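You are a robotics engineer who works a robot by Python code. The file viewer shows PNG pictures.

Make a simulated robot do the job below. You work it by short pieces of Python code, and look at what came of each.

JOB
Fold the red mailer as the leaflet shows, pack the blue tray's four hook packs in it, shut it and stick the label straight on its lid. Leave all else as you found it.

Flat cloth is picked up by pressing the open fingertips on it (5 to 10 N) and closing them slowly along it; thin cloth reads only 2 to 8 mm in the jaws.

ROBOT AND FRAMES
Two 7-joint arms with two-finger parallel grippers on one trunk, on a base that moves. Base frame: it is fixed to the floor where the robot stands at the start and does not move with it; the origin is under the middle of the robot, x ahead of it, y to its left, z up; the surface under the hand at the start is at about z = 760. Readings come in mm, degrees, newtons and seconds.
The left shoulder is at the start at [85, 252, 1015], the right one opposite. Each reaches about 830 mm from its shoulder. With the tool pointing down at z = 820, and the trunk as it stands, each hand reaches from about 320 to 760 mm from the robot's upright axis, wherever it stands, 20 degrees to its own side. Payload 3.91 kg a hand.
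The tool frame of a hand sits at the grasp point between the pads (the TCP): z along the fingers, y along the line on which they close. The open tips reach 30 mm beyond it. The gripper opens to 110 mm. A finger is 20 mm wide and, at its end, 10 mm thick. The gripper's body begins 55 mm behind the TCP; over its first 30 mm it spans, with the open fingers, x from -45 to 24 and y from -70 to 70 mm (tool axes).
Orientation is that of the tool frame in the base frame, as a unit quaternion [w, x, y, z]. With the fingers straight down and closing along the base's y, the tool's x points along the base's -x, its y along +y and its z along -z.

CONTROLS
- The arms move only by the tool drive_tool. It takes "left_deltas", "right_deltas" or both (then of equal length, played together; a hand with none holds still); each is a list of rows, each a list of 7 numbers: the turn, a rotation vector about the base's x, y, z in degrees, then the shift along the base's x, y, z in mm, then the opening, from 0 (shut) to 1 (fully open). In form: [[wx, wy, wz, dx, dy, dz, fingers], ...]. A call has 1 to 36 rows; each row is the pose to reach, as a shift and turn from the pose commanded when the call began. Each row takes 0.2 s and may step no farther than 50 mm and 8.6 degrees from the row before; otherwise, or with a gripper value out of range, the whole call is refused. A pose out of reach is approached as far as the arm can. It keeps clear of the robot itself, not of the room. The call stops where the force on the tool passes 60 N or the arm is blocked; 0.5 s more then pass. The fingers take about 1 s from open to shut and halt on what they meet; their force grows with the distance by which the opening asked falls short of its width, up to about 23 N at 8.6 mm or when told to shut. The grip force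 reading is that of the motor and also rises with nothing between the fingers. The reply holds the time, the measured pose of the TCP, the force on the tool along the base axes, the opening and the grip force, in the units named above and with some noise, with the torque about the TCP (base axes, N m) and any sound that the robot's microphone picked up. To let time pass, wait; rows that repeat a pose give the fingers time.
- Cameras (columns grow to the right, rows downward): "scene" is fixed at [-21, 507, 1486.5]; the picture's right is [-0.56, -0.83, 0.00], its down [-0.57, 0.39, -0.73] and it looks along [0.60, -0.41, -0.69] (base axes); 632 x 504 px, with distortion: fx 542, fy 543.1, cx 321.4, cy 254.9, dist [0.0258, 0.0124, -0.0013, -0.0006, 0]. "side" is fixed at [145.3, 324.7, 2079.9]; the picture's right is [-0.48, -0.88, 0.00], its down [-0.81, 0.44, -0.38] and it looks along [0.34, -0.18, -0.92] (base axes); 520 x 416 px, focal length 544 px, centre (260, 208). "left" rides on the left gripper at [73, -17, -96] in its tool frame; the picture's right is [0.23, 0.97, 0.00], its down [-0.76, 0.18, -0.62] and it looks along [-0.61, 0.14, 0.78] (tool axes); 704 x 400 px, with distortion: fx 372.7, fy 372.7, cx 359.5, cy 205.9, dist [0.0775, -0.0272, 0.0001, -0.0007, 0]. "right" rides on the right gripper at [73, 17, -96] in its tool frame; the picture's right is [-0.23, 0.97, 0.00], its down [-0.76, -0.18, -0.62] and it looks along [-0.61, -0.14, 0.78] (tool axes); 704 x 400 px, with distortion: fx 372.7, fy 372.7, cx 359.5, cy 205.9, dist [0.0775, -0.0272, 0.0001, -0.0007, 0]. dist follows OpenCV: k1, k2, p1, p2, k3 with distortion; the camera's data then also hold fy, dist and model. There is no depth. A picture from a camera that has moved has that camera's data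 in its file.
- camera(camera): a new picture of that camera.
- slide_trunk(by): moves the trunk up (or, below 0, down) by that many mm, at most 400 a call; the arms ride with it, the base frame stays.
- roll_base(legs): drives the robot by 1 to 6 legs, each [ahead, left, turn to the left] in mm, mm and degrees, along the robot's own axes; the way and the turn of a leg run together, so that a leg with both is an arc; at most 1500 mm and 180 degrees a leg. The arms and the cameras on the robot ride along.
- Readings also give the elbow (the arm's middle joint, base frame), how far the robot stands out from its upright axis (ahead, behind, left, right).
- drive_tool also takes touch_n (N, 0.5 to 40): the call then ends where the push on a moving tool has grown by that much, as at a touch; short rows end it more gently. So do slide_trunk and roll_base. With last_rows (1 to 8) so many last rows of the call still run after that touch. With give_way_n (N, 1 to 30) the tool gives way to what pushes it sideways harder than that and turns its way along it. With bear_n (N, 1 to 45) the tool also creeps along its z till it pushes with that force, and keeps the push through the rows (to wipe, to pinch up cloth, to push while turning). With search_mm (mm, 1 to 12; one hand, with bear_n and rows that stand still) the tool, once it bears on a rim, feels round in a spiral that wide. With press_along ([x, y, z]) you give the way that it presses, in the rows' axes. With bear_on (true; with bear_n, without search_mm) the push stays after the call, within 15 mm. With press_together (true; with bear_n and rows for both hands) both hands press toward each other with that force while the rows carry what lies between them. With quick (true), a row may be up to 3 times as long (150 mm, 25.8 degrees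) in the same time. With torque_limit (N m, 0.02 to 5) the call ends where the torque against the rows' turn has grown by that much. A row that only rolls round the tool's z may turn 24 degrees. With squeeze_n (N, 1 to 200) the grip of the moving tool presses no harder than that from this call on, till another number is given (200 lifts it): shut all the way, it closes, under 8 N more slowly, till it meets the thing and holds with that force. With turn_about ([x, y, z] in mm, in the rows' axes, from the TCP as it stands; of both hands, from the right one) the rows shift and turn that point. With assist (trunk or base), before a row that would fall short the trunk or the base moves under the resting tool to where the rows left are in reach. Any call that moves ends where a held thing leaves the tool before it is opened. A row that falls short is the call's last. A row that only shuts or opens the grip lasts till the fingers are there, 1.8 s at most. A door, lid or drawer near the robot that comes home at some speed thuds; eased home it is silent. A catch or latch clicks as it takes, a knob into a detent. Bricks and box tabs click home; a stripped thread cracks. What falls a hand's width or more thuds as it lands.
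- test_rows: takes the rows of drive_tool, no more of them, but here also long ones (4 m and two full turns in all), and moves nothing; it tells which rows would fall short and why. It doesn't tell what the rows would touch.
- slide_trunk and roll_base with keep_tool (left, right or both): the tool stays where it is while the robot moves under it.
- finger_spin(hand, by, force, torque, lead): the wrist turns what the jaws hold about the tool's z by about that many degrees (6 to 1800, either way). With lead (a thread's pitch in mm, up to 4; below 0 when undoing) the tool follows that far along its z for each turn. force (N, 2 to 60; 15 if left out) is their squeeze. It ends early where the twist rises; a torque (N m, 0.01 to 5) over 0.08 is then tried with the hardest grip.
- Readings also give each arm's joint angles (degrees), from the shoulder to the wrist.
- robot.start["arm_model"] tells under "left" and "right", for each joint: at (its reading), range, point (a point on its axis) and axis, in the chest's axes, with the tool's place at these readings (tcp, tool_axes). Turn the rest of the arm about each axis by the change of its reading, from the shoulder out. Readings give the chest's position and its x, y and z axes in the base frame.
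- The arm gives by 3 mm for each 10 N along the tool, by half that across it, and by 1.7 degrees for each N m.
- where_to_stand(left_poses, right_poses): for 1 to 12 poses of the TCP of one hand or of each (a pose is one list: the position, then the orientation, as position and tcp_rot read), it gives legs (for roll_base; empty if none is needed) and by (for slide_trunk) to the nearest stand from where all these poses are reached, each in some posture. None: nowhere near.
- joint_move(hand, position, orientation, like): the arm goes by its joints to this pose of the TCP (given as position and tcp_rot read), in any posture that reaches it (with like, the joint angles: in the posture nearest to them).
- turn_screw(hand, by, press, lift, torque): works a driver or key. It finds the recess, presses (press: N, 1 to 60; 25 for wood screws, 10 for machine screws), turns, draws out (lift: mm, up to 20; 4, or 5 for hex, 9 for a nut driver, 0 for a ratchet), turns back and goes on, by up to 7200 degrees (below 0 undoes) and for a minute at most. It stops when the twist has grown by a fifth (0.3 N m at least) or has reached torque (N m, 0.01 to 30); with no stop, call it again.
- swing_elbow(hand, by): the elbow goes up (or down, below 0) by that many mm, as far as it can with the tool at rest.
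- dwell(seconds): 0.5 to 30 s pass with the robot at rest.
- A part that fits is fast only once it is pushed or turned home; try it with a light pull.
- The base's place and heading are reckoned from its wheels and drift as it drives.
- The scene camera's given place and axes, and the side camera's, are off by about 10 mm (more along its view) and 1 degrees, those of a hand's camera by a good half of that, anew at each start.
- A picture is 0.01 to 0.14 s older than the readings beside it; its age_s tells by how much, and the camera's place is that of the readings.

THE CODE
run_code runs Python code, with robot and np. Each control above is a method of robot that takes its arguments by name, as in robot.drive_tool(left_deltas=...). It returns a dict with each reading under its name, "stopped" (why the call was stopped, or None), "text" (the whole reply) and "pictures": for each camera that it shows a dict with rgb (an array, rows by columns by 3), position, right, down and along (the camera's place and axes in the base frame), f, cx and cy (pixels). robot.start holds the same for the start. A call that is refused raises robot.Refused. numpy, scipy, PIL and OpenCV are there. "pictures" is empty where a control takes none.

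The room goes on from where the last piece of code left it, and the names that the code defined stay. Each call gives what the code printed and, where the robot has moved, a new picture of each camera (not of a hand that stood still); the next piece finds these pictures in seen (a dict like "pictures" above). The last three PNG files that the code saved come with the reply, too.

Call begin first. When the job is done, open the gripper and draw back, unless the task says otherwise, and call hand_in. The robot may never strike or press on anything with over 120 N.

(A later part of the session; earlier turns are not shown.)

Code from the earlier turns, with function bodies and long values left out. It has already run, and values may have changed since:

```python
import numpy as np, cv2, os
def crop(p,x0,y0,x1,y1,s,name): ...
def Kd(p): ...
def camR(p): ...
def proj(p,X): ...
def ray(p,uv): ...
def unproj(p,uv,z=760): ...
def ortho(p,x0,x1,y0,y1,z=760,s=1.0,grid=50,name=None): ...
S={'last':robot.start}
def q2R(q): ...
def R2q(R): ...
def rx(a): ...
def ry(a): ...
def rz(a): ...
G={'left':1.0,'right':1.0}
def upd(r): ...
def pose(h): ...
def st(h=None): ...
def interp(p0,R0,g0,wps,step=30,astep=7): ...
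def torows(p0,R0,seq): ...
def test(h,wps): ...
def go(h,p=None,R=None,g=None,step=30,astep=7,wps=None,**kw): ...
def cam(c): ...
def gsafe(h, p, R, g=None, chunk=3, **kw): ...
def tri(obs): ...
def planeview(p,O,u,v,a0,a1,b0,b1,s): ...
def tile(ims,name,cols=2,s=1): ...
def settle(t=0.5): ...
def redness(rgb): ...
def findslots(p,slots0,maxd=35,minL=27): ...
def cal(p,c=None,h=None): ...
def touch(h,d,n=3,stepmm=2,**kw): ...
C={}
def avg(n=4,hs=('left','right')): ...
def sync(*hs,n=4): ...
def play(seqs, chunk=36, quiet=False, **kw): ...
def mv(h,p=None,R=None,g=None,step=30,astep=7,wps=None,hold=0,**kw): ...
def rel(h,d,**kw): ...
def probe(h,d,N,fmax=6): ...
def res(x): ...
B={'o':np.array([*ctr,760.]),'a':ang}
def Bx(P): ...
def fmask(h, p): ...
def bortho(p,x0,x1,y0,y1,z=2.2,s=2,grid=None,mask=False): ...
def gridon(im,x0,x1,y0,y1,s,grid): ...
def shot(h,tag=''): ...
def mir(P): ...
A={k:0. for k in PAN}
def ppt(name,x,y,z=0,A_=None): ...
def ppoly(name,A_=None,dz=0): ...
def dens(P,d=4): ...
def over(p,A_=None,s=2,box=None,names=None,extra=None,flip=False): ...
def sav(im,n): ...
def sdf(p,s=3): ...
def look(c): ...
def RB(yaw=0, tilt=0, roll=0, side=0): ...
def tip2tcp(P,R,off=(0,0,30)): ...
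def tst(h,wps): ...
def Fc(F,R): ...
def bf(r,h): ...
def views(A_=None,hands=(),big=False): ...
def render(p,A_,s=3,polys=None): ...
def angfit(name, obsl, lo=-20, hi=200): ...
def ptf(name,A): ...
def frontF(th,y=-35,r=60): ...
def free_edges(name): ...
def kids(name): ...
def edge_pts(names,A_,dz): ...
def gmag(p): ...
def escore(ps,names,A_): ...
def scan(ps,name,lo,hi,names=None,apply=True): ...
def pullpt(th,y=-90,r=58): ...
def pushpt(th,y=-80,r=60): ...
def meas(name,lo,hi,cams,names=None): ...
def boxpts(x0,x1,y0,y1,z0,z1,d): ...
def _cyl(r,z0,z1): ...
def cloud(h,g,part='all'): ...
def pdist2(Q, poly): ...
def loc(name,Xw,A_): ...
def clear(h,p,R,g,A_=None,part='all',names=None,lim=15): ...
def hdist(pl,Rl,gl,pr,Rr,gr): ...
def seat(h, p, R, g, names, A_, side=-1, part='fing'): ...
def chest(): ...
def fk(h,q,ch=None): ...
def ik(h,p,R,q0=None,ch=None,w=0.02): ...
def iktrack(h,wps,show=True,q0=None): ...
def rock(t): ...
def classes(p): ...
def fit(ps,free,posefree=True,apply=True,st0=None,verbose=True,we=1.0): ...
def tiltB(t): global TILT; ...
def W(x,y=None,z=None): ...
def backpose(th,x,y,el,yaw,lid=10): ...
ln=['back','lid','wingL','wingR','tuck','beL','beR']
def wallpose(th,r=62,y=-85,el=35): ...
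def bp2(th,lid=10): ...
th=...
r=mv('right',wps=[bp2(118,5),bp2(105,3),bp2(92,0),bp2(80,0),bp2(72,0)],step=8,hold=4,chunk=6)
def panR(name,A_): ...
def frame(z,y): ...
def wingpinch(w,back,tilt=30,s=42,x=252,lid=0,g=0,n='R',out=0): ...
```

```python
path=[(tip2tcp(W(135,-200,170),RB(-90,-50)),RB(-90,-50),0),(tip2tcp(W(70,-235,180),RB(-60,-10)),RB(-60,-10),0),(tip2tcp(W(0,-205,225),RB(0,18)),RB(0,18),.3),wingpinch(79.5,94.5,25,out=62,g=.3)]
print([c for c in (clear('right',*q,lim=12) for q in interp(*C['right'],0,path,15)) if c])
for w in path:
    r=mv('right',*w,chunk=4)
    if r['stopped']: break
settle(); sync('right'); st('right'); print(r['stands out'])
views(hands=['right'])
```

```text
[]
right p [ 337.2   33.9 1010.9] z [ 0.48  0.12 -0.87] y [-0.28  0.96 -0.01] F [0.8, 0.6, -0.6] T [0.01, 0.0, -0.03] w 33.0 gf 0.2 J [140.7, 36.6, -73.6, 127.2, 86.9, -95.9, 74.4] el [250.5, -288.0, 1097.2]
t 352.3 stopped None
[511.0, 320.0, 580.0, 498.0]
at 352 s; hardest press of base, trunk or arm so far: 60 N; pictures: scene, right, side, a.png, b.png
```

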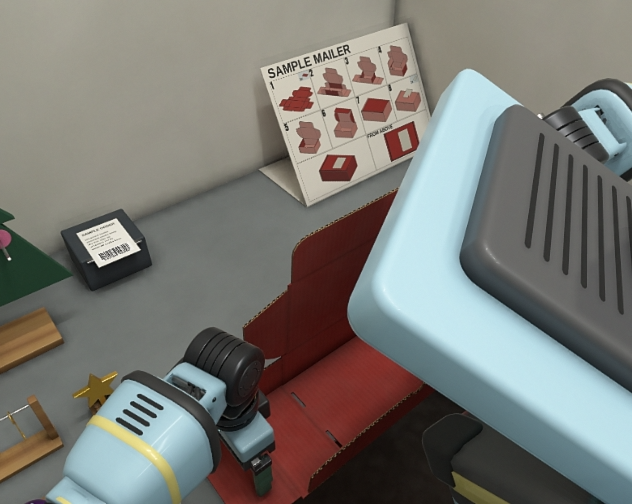

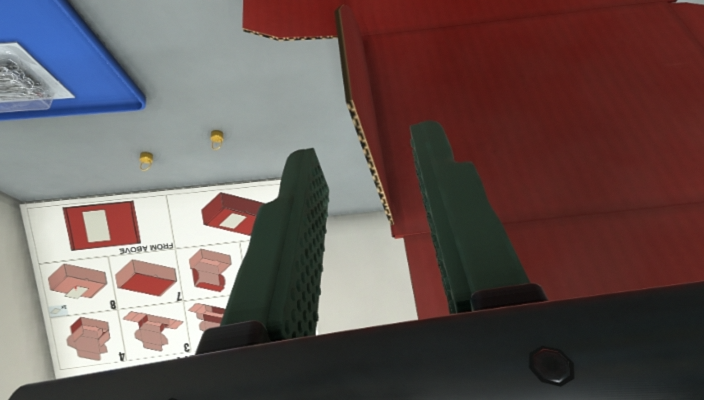

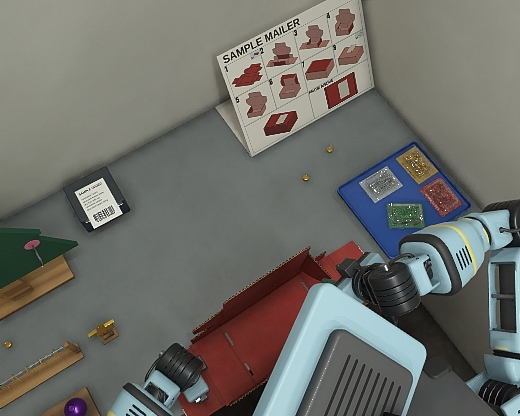

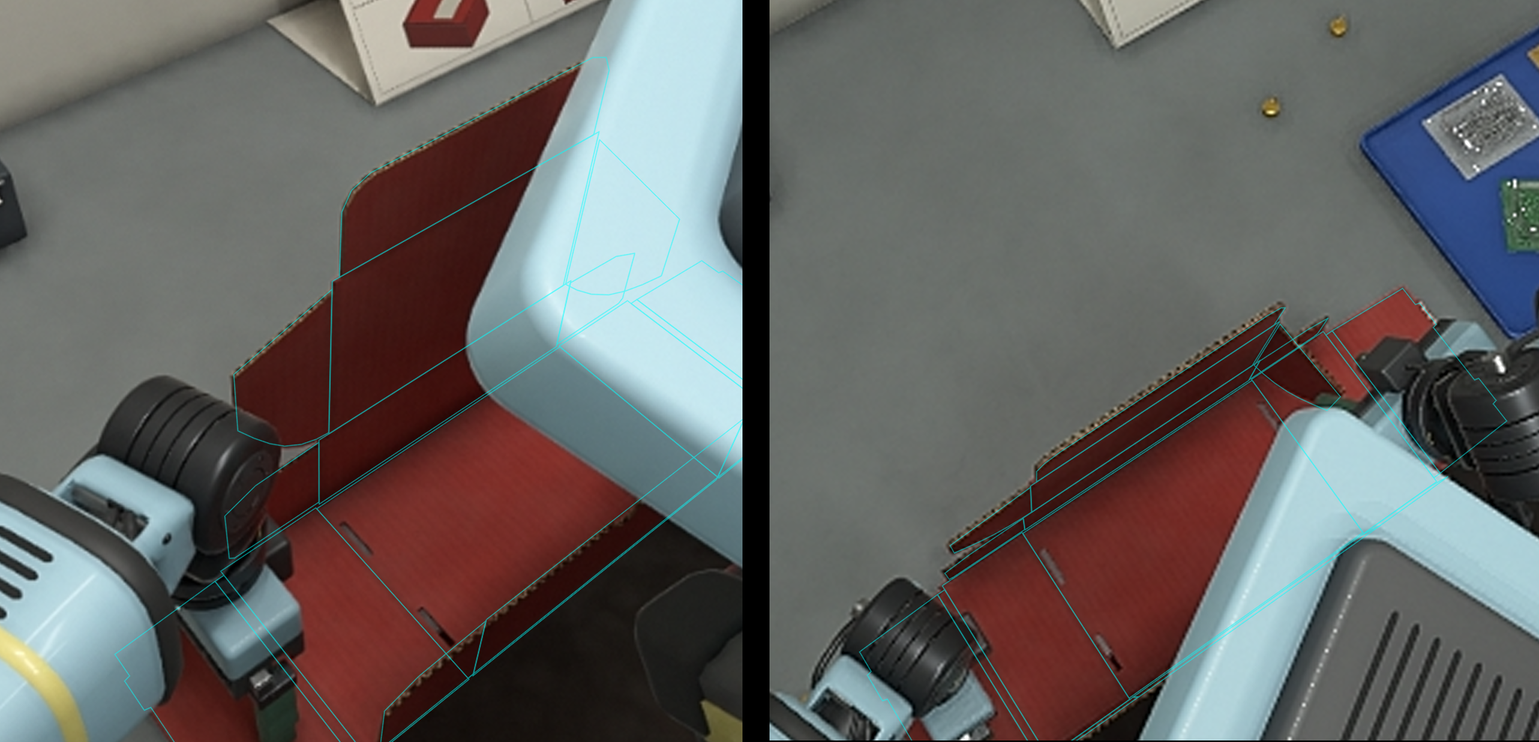

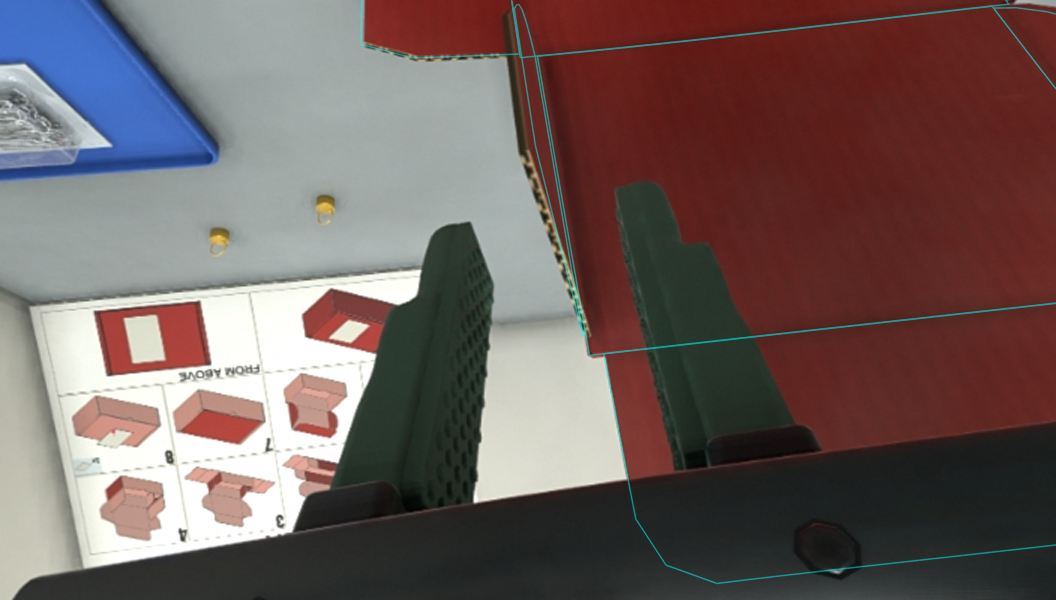

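```python
A['wingR']=77
r=mv('right',*wingpinch(77,94.5,25,g=.3),step=12,hold=1)
r=mv('right',*wingpinch(77,94.5,25,g=0),hold=4); st('right')
for seg in ([(65,93),(50,91)],[(35,89),(20,87)],[(5,85),(-8,84),(-19,83)]):
    r=mv('right',wps=[wingpinch(w,b,25) for w,b in seg],astep=4,hold=3,chunk=6); print(seg[-1],bf(r,'right'),r['right_wrist_torque'],r['right_width'],r['stands out'])
    if r['stopped']: break
A.update(wingR=-19,back=83)
fit([shot('scene'),shot('side'),shot('right')],['back','lid','wingR'],st0=(2,1)); views(hands=['right'])
```

```text
right p [368.8  37.1 957.5] z [ 0.47  0.15 -0.87] y [-0.33  0.95 -0.01] F [0.8, 1.0, 1.1] T [0.03, 0.0, 0.07] w 2.3 gf 22.3 J [133.4, 37.6, -77.8, 126.0, 77.5, -90.3, 69.0] el [254.5, -291.8, 1062.7]
t 355.5 stopped None
(50, 91) [-1.2  2.9 -0.8] [0.02, 0.19, 0.07] 2.3 [542.0, 320.0, 580.0, 531.0]
(20, 87) [-0.1  1.2 -1.6] [0.02, 0.09, 0.02] 2.3 [600.0, 320.0, 580.0, 520.0]
(-19, 83) [-0.2  2.5 -3.1] [0.02, -0.02, -0.09] 2.3 [706.0, 319.0, 580.0, 440.0]
fit 5541 -> 4905 o [346. 157. 760.] a 5.55 {'back': 84.0, 'lid': -2.0, 'wingR': -19.0}
at 364 s; hardest press of base, trunk or arm so far: 60 N; pictures: scene, right, side, a.png, b.png
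```

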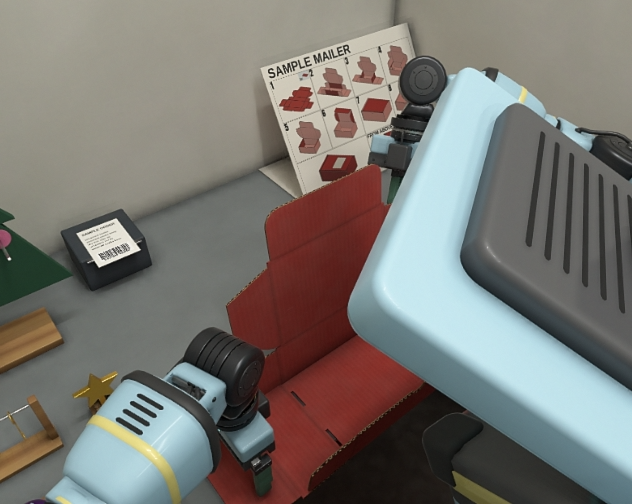

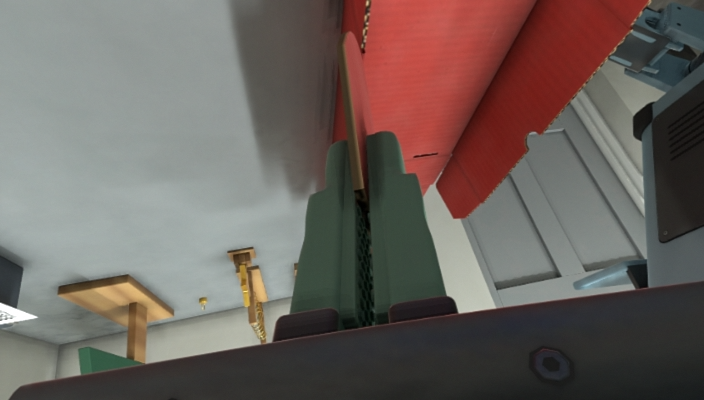

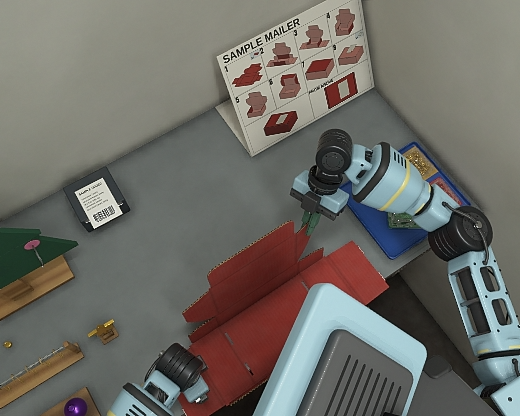

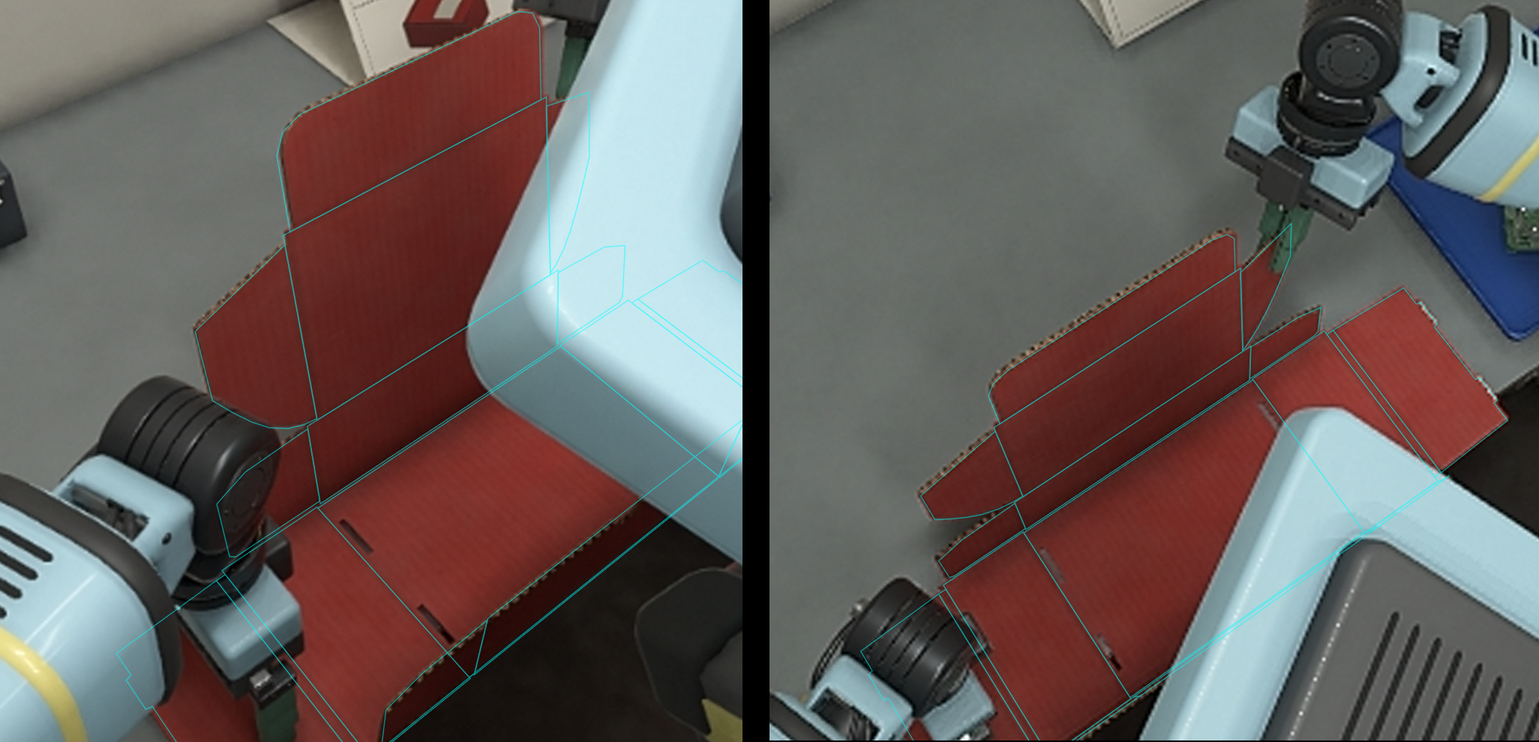

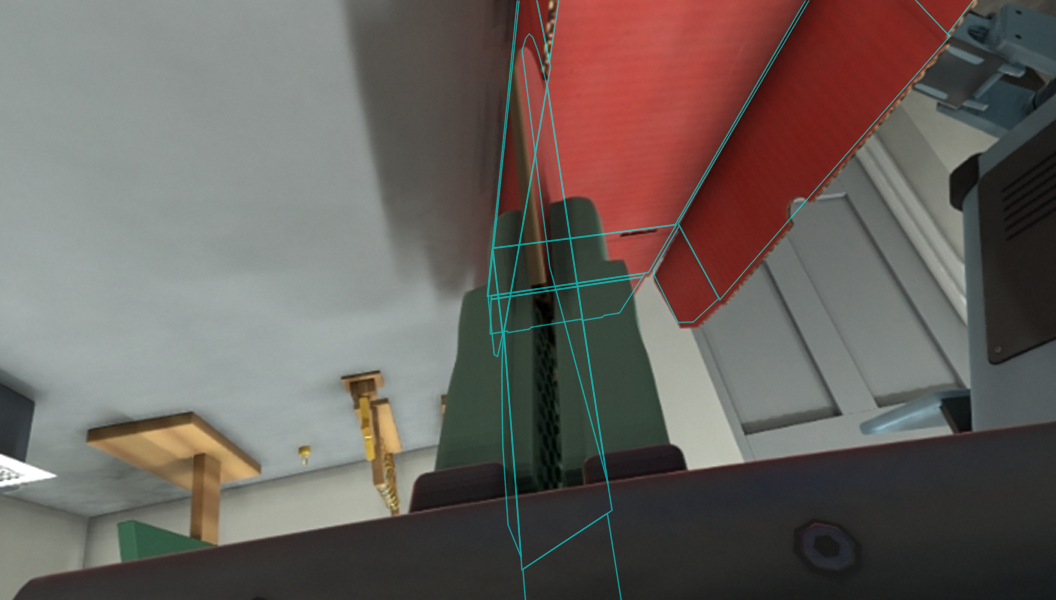

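```python
r=mv('right',wps=[wingpinch(-10,85,25),wingpinch(-3,86,25)],astep=4,hold=1)
r=mv('right',*wingpinch(-3,86,25,g=.3),hold=3)
r=mv('right',*wingpinch(-3,86,25,g=.3,out=65),step=15); sync('right')
A.update(wingR=0,back=86,lid=0)
fit([shot('scene'),shot('side'),shot('right')],['back','lid','wingR','front'],st0=(2,1,.5))
def earpose(name,e,R,s=55,z=36,gap=0,h=None):
    A_={**A,name:e}; sg=1 if name[-1]=='L' else -1; sx=1 if name[0]=='b' else -1
    h='left' if sg>0 else 'right'
    p=tip2tcp(W(ppt(name,sx*(80+z),sg*(116+s),-12,A_)),R)
    p=seat(h,p,R,0,[name],A_)
    return p-gap*panR(name,A_)[:,2],R,0
Re=RB(side=50)
for e in (0,45,90,110,129):
    p,R,g=earpose('beR',e,Re); A_={**A,'beR':e}; print(e,Bx(p+30*R[:,2]),clear('right',p,R,0,A_,'body',lim=25),clear('right',p,R,0,A_,'fing'))
path=[(tip2tcp(W(120,-205,170),RB(50,10,side=25)),RB(50,10,side=25),0),(tip2tcp(W(112,-195,100),Re),Re,0),earpose('beR',0,Re,gap=10)]
print([c for c in (clear('right',*q,lim=12) for q in interp(*C['right'],0,path,15)) if c])
iktrack('right',path+[earpose('beR',e,Re) for e in (45,90,129)])
```

```text
fit 5552 -> 5220 o [346. 158. 760.] a 5.55 {'back': 87.0, 'lid': -1.6, 'wingR': -4.0, 'front': 82.5}
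0 [  96.21 -171.     37.6 ] {'wingR': 15.4} {'beR': 0.0}
45 [  53.14 -165.     39.86] {'wingR': 9.3} {'beR': 0.0}
90 [  26.96 -124.83   41.23] {'wingR': 19.7} {'beR': 0.0}
110 [  26.27 -108.2    41.27] {'wingR': 18.9} {'beR': 0.0}
129 [ 30.76 -91.82  41.03] {'lid': 14.4, 'wingR': 13.1} {'beR': 0.0}
[{'wingR': 10.1}, {'beR': 11.3}, {'beR': 9.9}]
  q [ 130.   31.  -77.   64.  114. -104.  -13.] err 0.0 elbow [ 276. -257. 1045.] wrist [ 539. -118. 1126.]
  q [114.  47. -74.  82. 126. -73.  24.] err 0.0 elbow [ 221. -337.  973.] wrist [ 493. -193. 1001.]
  q [108.  46. -76.  84. 124. -66.  21.] err 0.0 elbow [ 221. -330.  945.] wrist [ 484. -170.  938.]
  q [106.  53. -77.  98. 122. -61.  27.] err 0.0 elbow [ 190. -362.  949.] wrist [ 431. -169.  941.]
  q [107.  52. -79. 106. 117. -56.  35.] err 0.0 elbow [ 193. -359.  949.] wrist [ 401. -131.  943.]
  q [108.  48. -80. 106. 114. -53.  40.] err 0.0 elbow [ 211. -341.  946.] wrist [402. -98. 942.]
at 370 s; hardest press of base, trunk or arm so far: 60 N; pictures: scene, right, side
```

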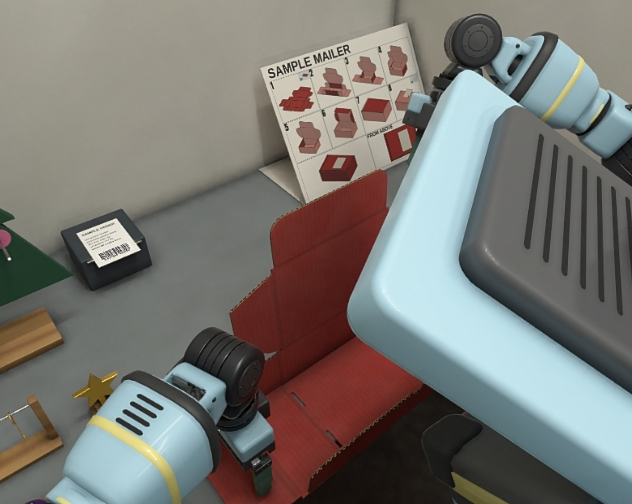

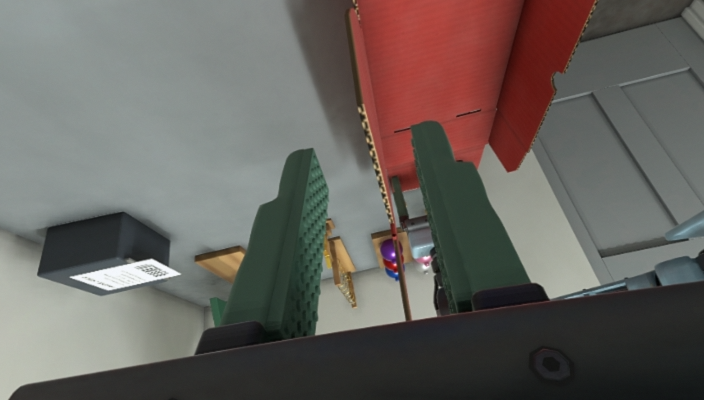

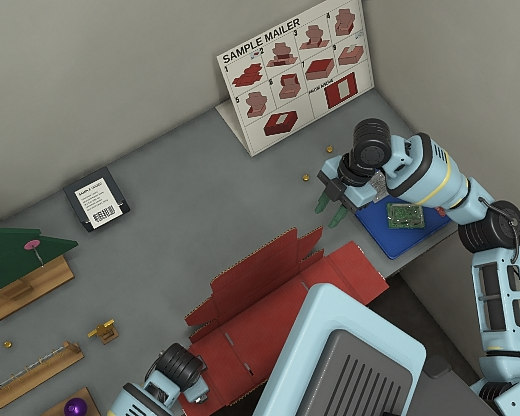

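```python
WALLY=-445
for w in path[:2]: r=mv('right',*w,chunk=4)
r=upd(robot.swing_elbow(hand='right',by=90)); print(r['right_elbow'],r['stands out'],r['right_joint angles'])
r=mv('right',*path[2],step=15,hold=2); sync('right'); st('right')
def Rear(e,sg=-1): return RB(sg*np.interp(e,[0,50],[0,15]),side=-sg*50)
for seg in ([0,10,20,30,45],[60,75,90],[100,110,120,128]):
    r=mv('right',wps=[earpose('beR',e,Rear(e)) for e in seg],step=6,astep=4,hold=4,chunk=6); print(seg[-1],bf(r,'right'),bf(r,'left'),r['stands out'],r['right_elbow'])
    if r['stopped']: break
    A['beR']=seg[-1]
a=over(shot('right'))
r=mv('right',wps=[earpose('beR',e,Rear(e),gap=gp) for e,gp in ((115,0),(100,2),(85,6),(80,20))],step=8,hold=3,chunk=6)
A['beR']=90
fit([shot('scene'),shot('side'),shot('right')],['back','lid','beR'],st0=(4,2,1,.5)); views(); tile([a,over(shot('right'))],'b.png')
```

```text
[227.4, -331.8, 1053.3] [648.0, 320.0, 579.0, 548.0] [136.4, 46.0, -111.6, 81.8, 150.5, -61.6, 9.6]
right p [469.1 -24.1 815.5] z [-0.08  0.76 -0.64] y [-0.06  0.64  0.76] F [-0.4, 0.0, 0.1] T [-0.01, 0.01, -0.01] w 0.0 gf 16.1 J [122.7, 45.5, -101.2, 83.5, 140.2, -57.3, 12.1] el [227.5, -331.2, 1006.9]
t 380.8 stopped None
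HALT near right wall -450.5
45 [ 2.5 -1.2  1.3] [-0.3  0.1 20.1] [561.0, 319.0, 579.0, 592.0] [182.1, -377.0, 1024.2]
HALT near right wall -456.4
fit 27851 -> 9452 o [301. 161. 760.] a 0.15 {'back': 81.0, 'lid': 14.1, 'beR': 78.0}
at 388 s; hardest press of base, trunk or arm so far: 60 N; pictures: scene, right, side, a.png
```

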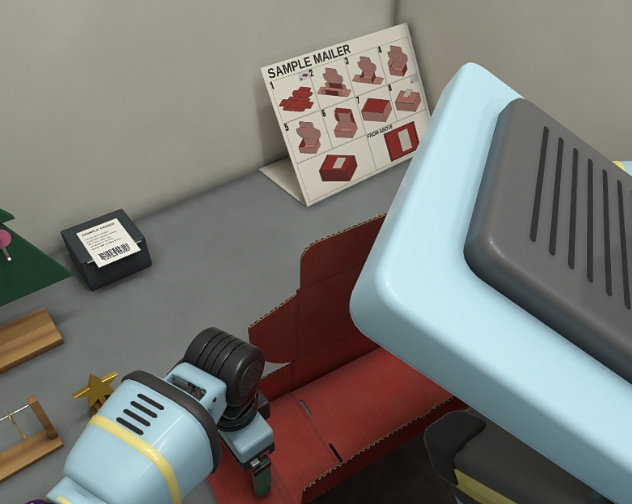

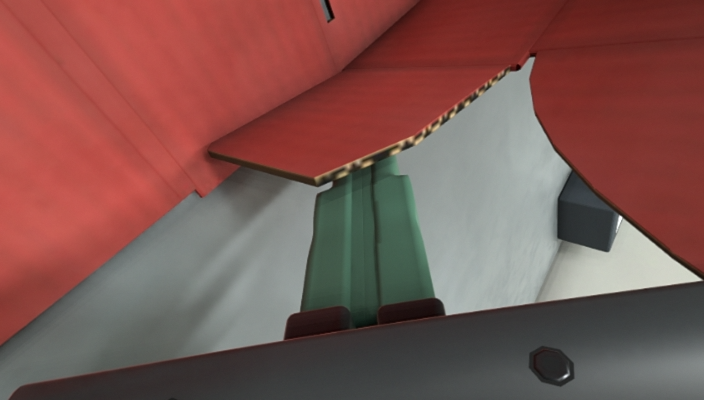

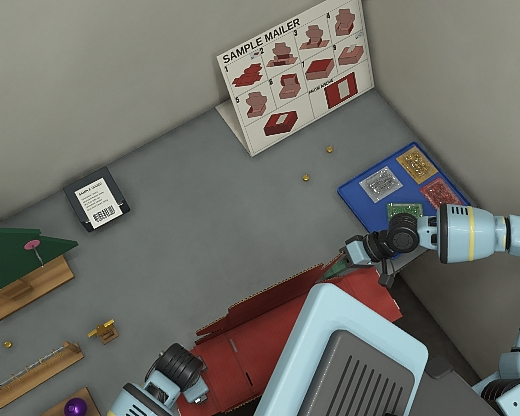

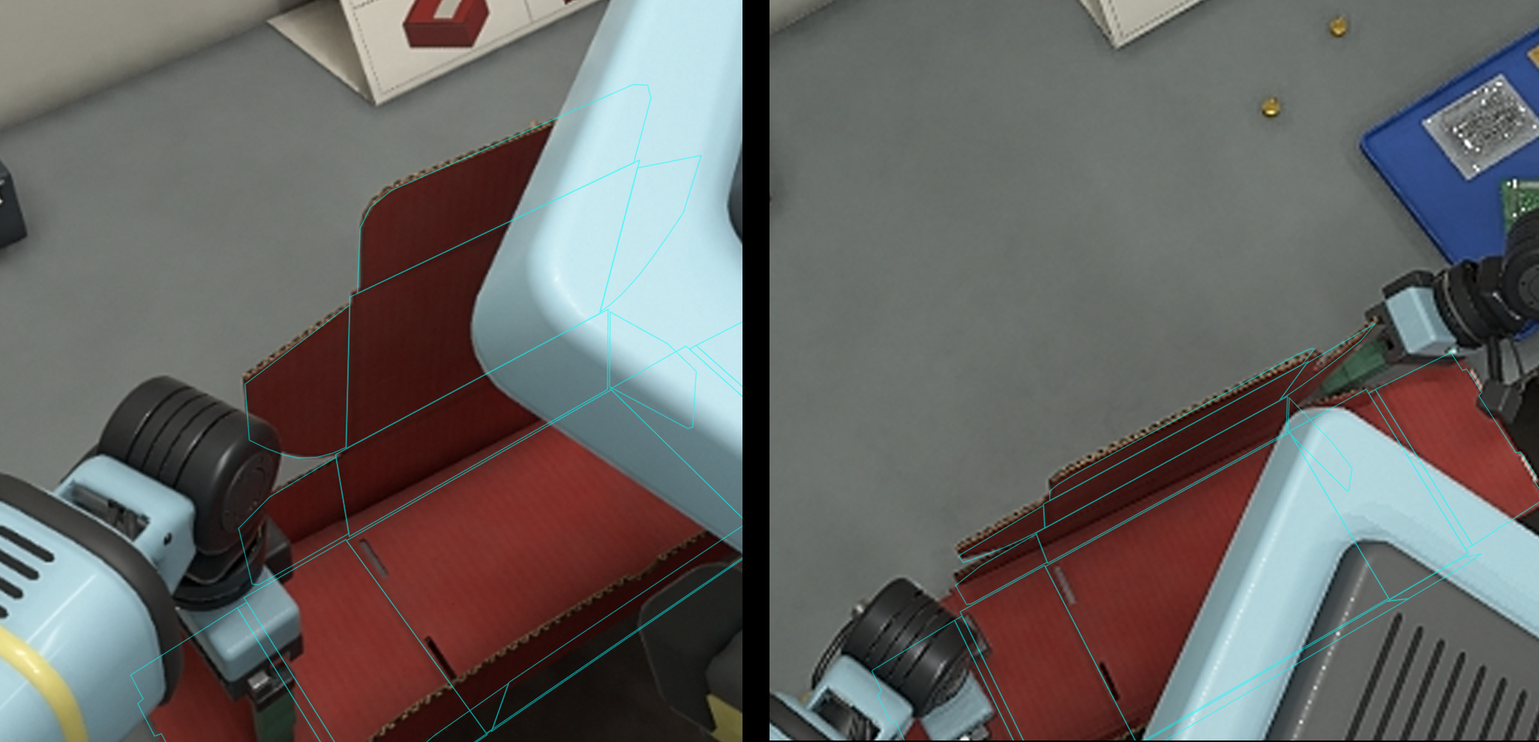

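```python
st(); print(S['last']['stands out'])
B.update(o=np.array([346,158,760.]),a=5.55); hold=W(13,232,0)
ps=[shot('scene'),shot('side'),shot('right'),shot('left')]
B['a']=-2.0; B['o']=hold-rz(B['a'])@[13,232,0]; A.update(back=92,lid=0,beR=20)
fit(ps,['back','lid','beR','front','wingR'],st0=(4,2,1,.5)); views(hands=['right','left'])
```

```text
left p [338.4 391.4 792.9] z [ 0.  0. -1.] y [1.   0.08 0.  ] F [-1.3, 2.2, 20.5] T [0.03, 0.23, -0.56] w 93.9 gf 0.0 J [119.9, 57.1, -91.2, 121.3, 85.0, -87.0, -21.3] el [179.1, 653.1, 1002.0]
right p [391.8 -18.2 819.5] z [ 0.13  0.76 -0.64] y [0.1  0.63 0.77] F [-0.3, 0.0, -0.9] T [0.0, 0.02, 0.0] w 0.0 gf 17.3 J [131.0, 59.0, -111.8, 113.5, 124.9, -32.7, 38.6] el [173.6, -383.3, 1029.0]
t 388.4 stopped None
[537.0, 319.0, 579.0, 598.0]
fit 10712 -> 6847 o [311.4 160.8 760. ] a -2.6 {'back': 94.5, 'lid': -1.2, 'beR': 11.0, 'front': 85.0, 'wingR': -19.5}
at 388 s; hardest press of base, trunk or arm so far: 60 N; pictures: a.png, b.png
```

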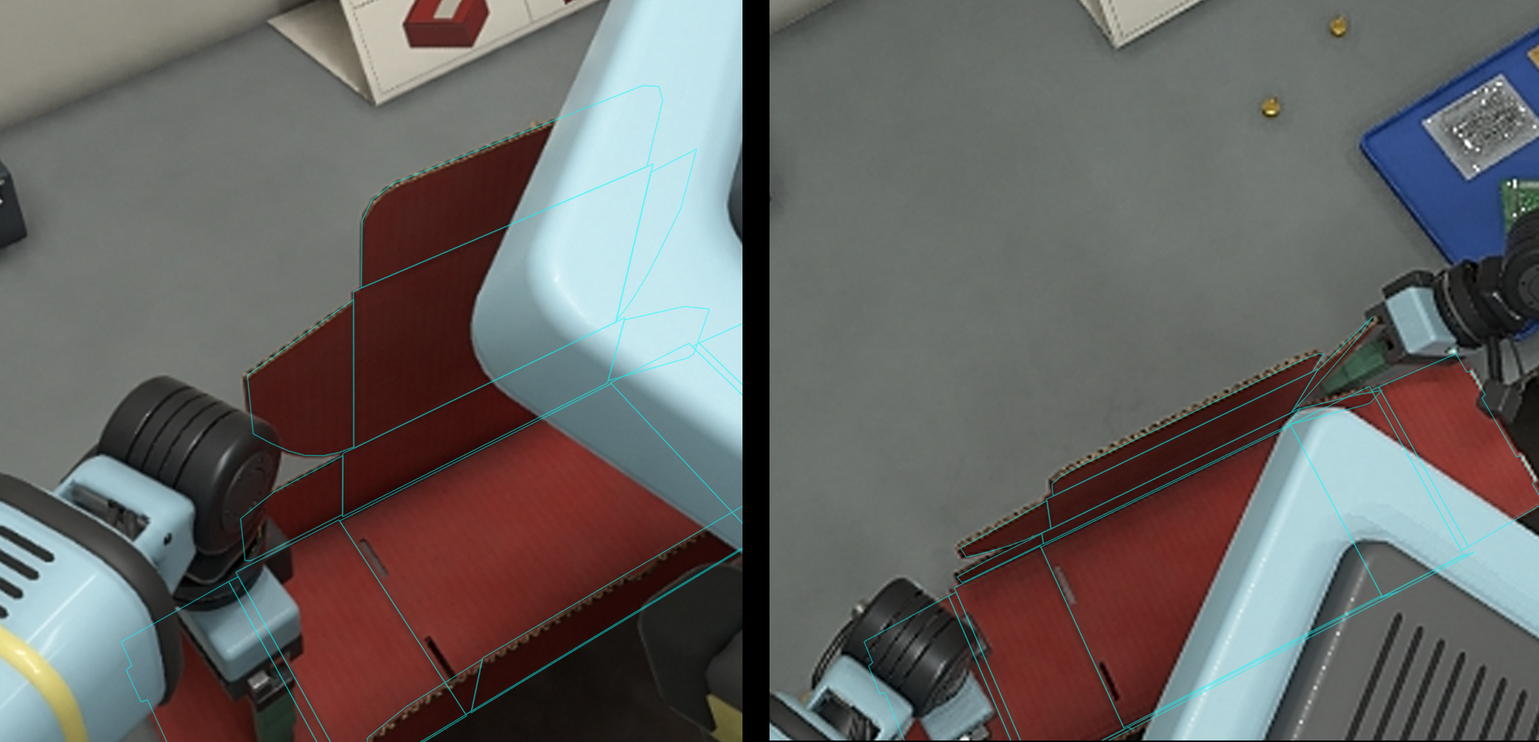

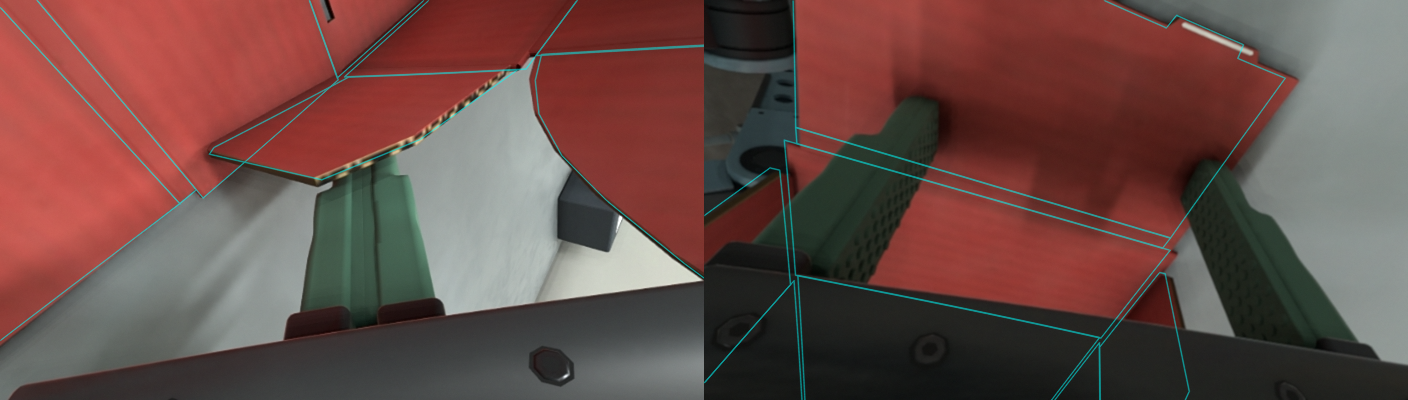

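```python
class Halt(Exception): pass
_play=play
def play(seqs,soft=False,**kw):
    r=_play(seqs,**kw)
    if r['stopped'] and not soft and 'touch_n' not in kw: raise Halt(r['stopped'])
    return r
r=upd(robot.swing_elbow(hand='right',by=-130)); print(r['right_elbow'],r['stands out'],r['right_joint angles'],r['stopped'])
sync('right'); p0,R0_=C['right']; print(Bx(p0+30*R0_[:,2]),clear('right',p0,R0_,0))
Rr=RB(0,side=-0)
path=[(tip2tcp(W(112,-170,36),R0_),R0_,0),(tip2tcp(W(140,-190,45),RB(0,side=42)),RB(0,side=42),0),(tip2tcp(W(150,-235,70),RB(0,side=15)),RB(0,side=15),0),(tip2tcp(W(120,-262,110),RB(0)),RB(0),0),(tip2tcp(W(-20,-215,120),RB(0)),RB(0),0)]
print([c for c in (clear('right',*q,lim=10) for q in interp(*C['right'],0,path,10)) if c]); iktrack('right',path)
```

```text
[151.0, -378.2, 906.7] [537.0, 319.0, 579.0, 595.0] [88.1, 56.9, -57.6, 113.7, 100.6, -55.4, 52.4] None
[  90.72 -151.82   42.81] {'beR': 8.0, 'wingR': 0.7}
[{'wingR': 5.9}, {'wingR': 7.5}, {'wingR': 4.2}, {'wingR': 1.4}, {'wingR': 0.0}, {'wingR': 0.0}, {'wingR': 5.1}]
  q [ 88.  57. -57. 108. 104. -57.  46.] err 0.0 elbow [ 151. -377.  908.] wrist [ 387. -181.  937.]
  q [ 96.  51. -59.  98. 105. -72.  40.] err 0.0 elbow [ 185. -356.  922.] wrist [ 436. -182.  968.]
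  q [112.  47. -67.  96.  92. -93.  51.] err 0.0 elbow [ 222. -335.  971.] wrist [ 448. -138. 1042.]
  q [ 119.   46.  -70.  102.   90. -106.   58.] err 0.0 elbow [ 228. -333. 1004.] wrist [ 419. -106. 1090.]
  q [ 120.   48.  -68.  131.  100. -106.   86.] err 0.0 elbow [ 220. -342. 1010.] wrist [ 282.  -53. 1100.]
at 392 s; hardest press of base, trunk or arm so far: 60 N; pictures: scene, side
```

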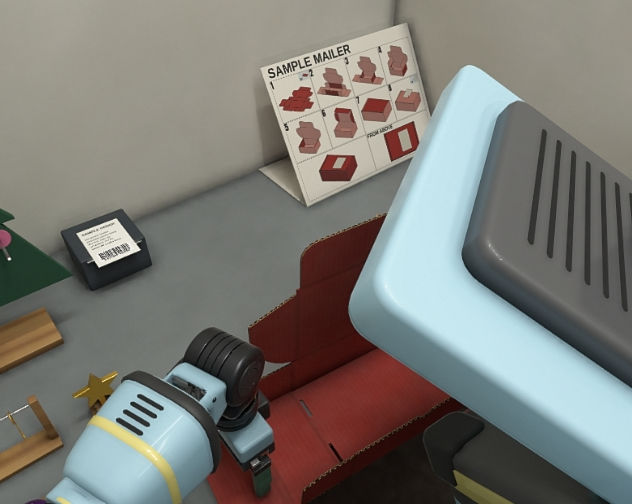

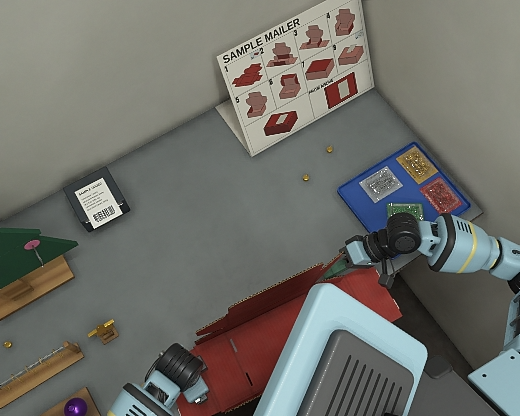

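```python
def chk(h,path,lim=10,A_=None,step=10,names=None):
    out={}
    for i,q in enumerate(interp(*C[h],G[h],path,step)):
        for k,v in clear(h,*q,A_=A_,lim=lim,names=names).items():
            if k not in out or v<out[k][0]: out[k]=(v,i)
    print('clear',out); return out
def T(x,y,z,R,g=0): return (tip2tcp(W(x,y,z),R),R,g)
path=[T(108,-178,38,RB(5,side=48)),T(118,-215,48,RB(0,side=36)),T(112,-255,75,RB(0,side=12)),T(80,-262,110,RB(0)),T(-20,-205,125,RB(0))]
chk('right',path); iktrack('right',path)
WALLY=-462
for w in path: r=mv('right',*w,step=15,chunk=3); print(r['right_elbow'],r['stands out'][3])
WALLY=-450
fit([shot('scene'),shot('side'),shot('right')],['back','lid','beR','front','wingR'],st0=(2,1,.5))
Rp=RB(0,14)
path=[T(-100,-100,115,Rp),T(-112,-80,100,Rp),T(-108,-80,14,Rp)]
chk('right',path); iktrack('right',path); tst('right',path)
```

```text
clear {'wingR': (1.5, 21)}
  q [ 91.  53. -56. 101. 110. -69.  34.] err 0.0 elbow [ 169. -364.  907.] wrist [ 418. -185.  945.]
  q [ 97.  55. -58. 103. 102. -75.  44.] err 0.0 elbow [ 171. -372.  933.] wrist [ 414. -189.  986.]
  q [110.  52. -65. 105.  92. -96.  55.] err 0.0 elbow [ 200. -357.  971.] wrist [ 410. -145. 1050.]
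  q [ 117.   49.  -67.  112.   91. -108.   64.] err 0.0 elbow [ 214. -348.  996.] wrist [ 379. -105. 1090.]
  q [ 120.   45.  -66.  130.  100. -108.   88.] err 0.0 elbow [ 230. -331. 1006.] wrist [ 282.  -43. 1105.]
[170.5, -362.3, 906.8] 581.0
[170.5, -372.0, 932.3] 588.0
[199.2, -359.5, 969.1] 574.0
[214.4, -348.7, 999.1] 563.0
[225.7, -336.3, 1031.5] 548.0
fit 6763 -> 6645 o [311.9 161.8 760. ] a -2.3 {'back': 94.5, 'lid': -1.2, 'beR': 11.0, 'front': 86.0, 'wingR': -15.5}
clear {}
  q [ 134.   21.  -79.  142.   95. -100.  123.] err 0.0 elbow [ 292. -208. 1069.] wrist [ 155.   68. 1088.]
  q [133.  16. -81. 141.  92. -99. 127.] err 0.0 elbow [ 300. -177. 1064.] wrist [ 144.   88. 1073.]
  q [125.  16. -95. 142.  74. -96. 128.] err 0.0 elbow [ 304. -177. 1007.] wrist [148.  88. 987.]
right hand would fall short: row 2, 3 (row 2: the arm would meet the robot's body; short by 30.0 mm and 0.0 degrees; another posture of the arm reaches the last pose; with assist the robot looks for a place from which the rows are in reach)
at 401 s; hardest press of base, trunk or arm so far: 60 N; pictures: scene, right, side
```

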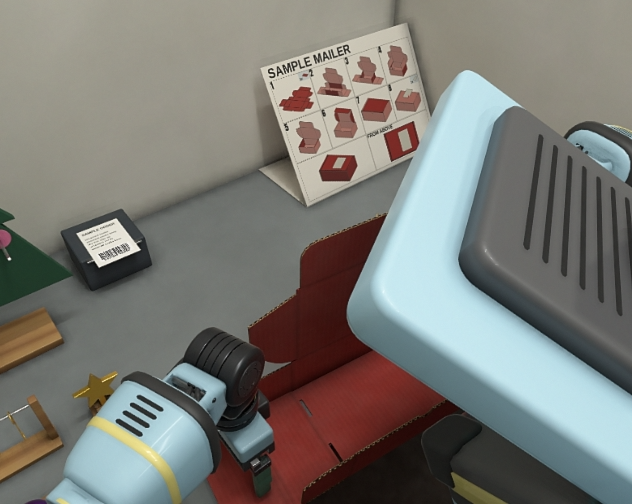

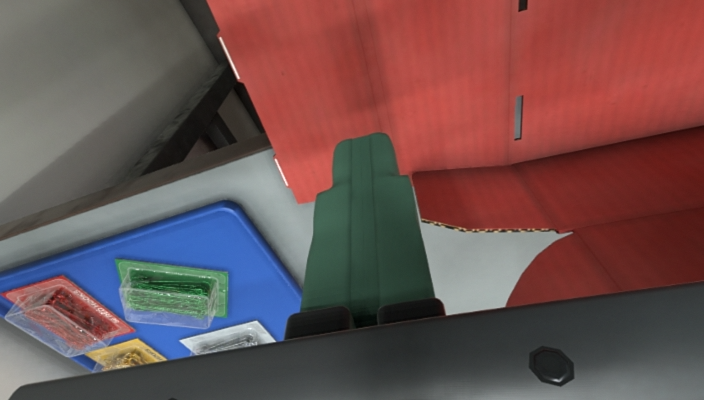

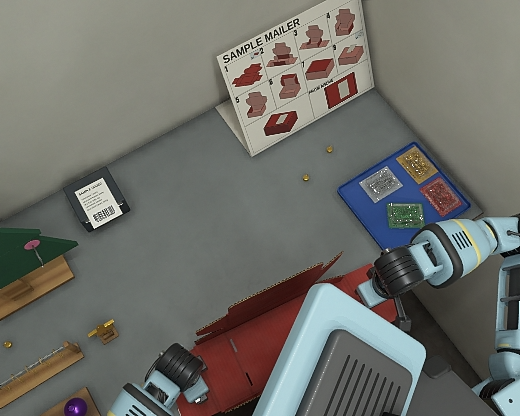

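```python
Rp=RB(0,20)
path=[T(20,-90,120,Rp),T(45,-60,60,Rp),T(50,-60,14,Rp)]
chk('right',path); print(hdist(*pose('left'),.85,*path[-1]))
mv('right',wps=path,step=20,hold=2); sync('right')
p,R,g=T(50,-60,2.4+3.4-3.5,Rp); r=mv('right',p,R,0,step=2,hold=3); print(bf(r,'right'))
r=rel('left',[0,0,5],step=2,hold=3); print(bf(r,'left'))
def slide(Bn,hs,n=12,**kw):
    Bo=dict(B); locs={h:(Bx(C[h][0]),rz(-B['a'])@C[h][1]) for h in hs}; seqs={h:[] for h in hs}
    for t in np.linspace(0,1,n+1)[1:]:
        B.update(o=Bo['o']+(np.array(Bn[0])-Bo['o'])*t,a=Bo['a']+(Bn[1]-Bo['a'])*t)
        for h in hs: seqs[h].append((W(locs[h][0]),rz(B['a'])@locs[h][1],G[h]))
    for h in hs: seqs[h]+=[seqs[h][-1]]*3
    return play(seqs,**kw)
r=slide(([347,160,760.],4.0),['left','right'],16); print(bf(r,'right'),bf(r,'left'))
fit([shot('scene'),shot('side'),shot('right')],['back','lid','beR','front','wingR'],st0=(4,2,1,.5)); views(hands=['right'])
```

```text
clear {'lid': (9.0, 25), 'wingR': (9.2, 25), 'base': (8.2, 25)}
169.0
[2.5 0.  6.8]
[-1.6  5.1  9.2]
[-4.8 -1.2  9.9] [-2.4  0.7  8.5]
fit 8198 -> 6369 o [341. 161. 760.] a 3.25 {'back': 93.5, 'lid': -0.2, 'beR': 14.0, 'front': 85.0, 'wingR': -12.0}
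at 413 s; hardest press of base, trunk or arm so far: 60 N; pictures: scene, right, left, side, a.png, b.png
```

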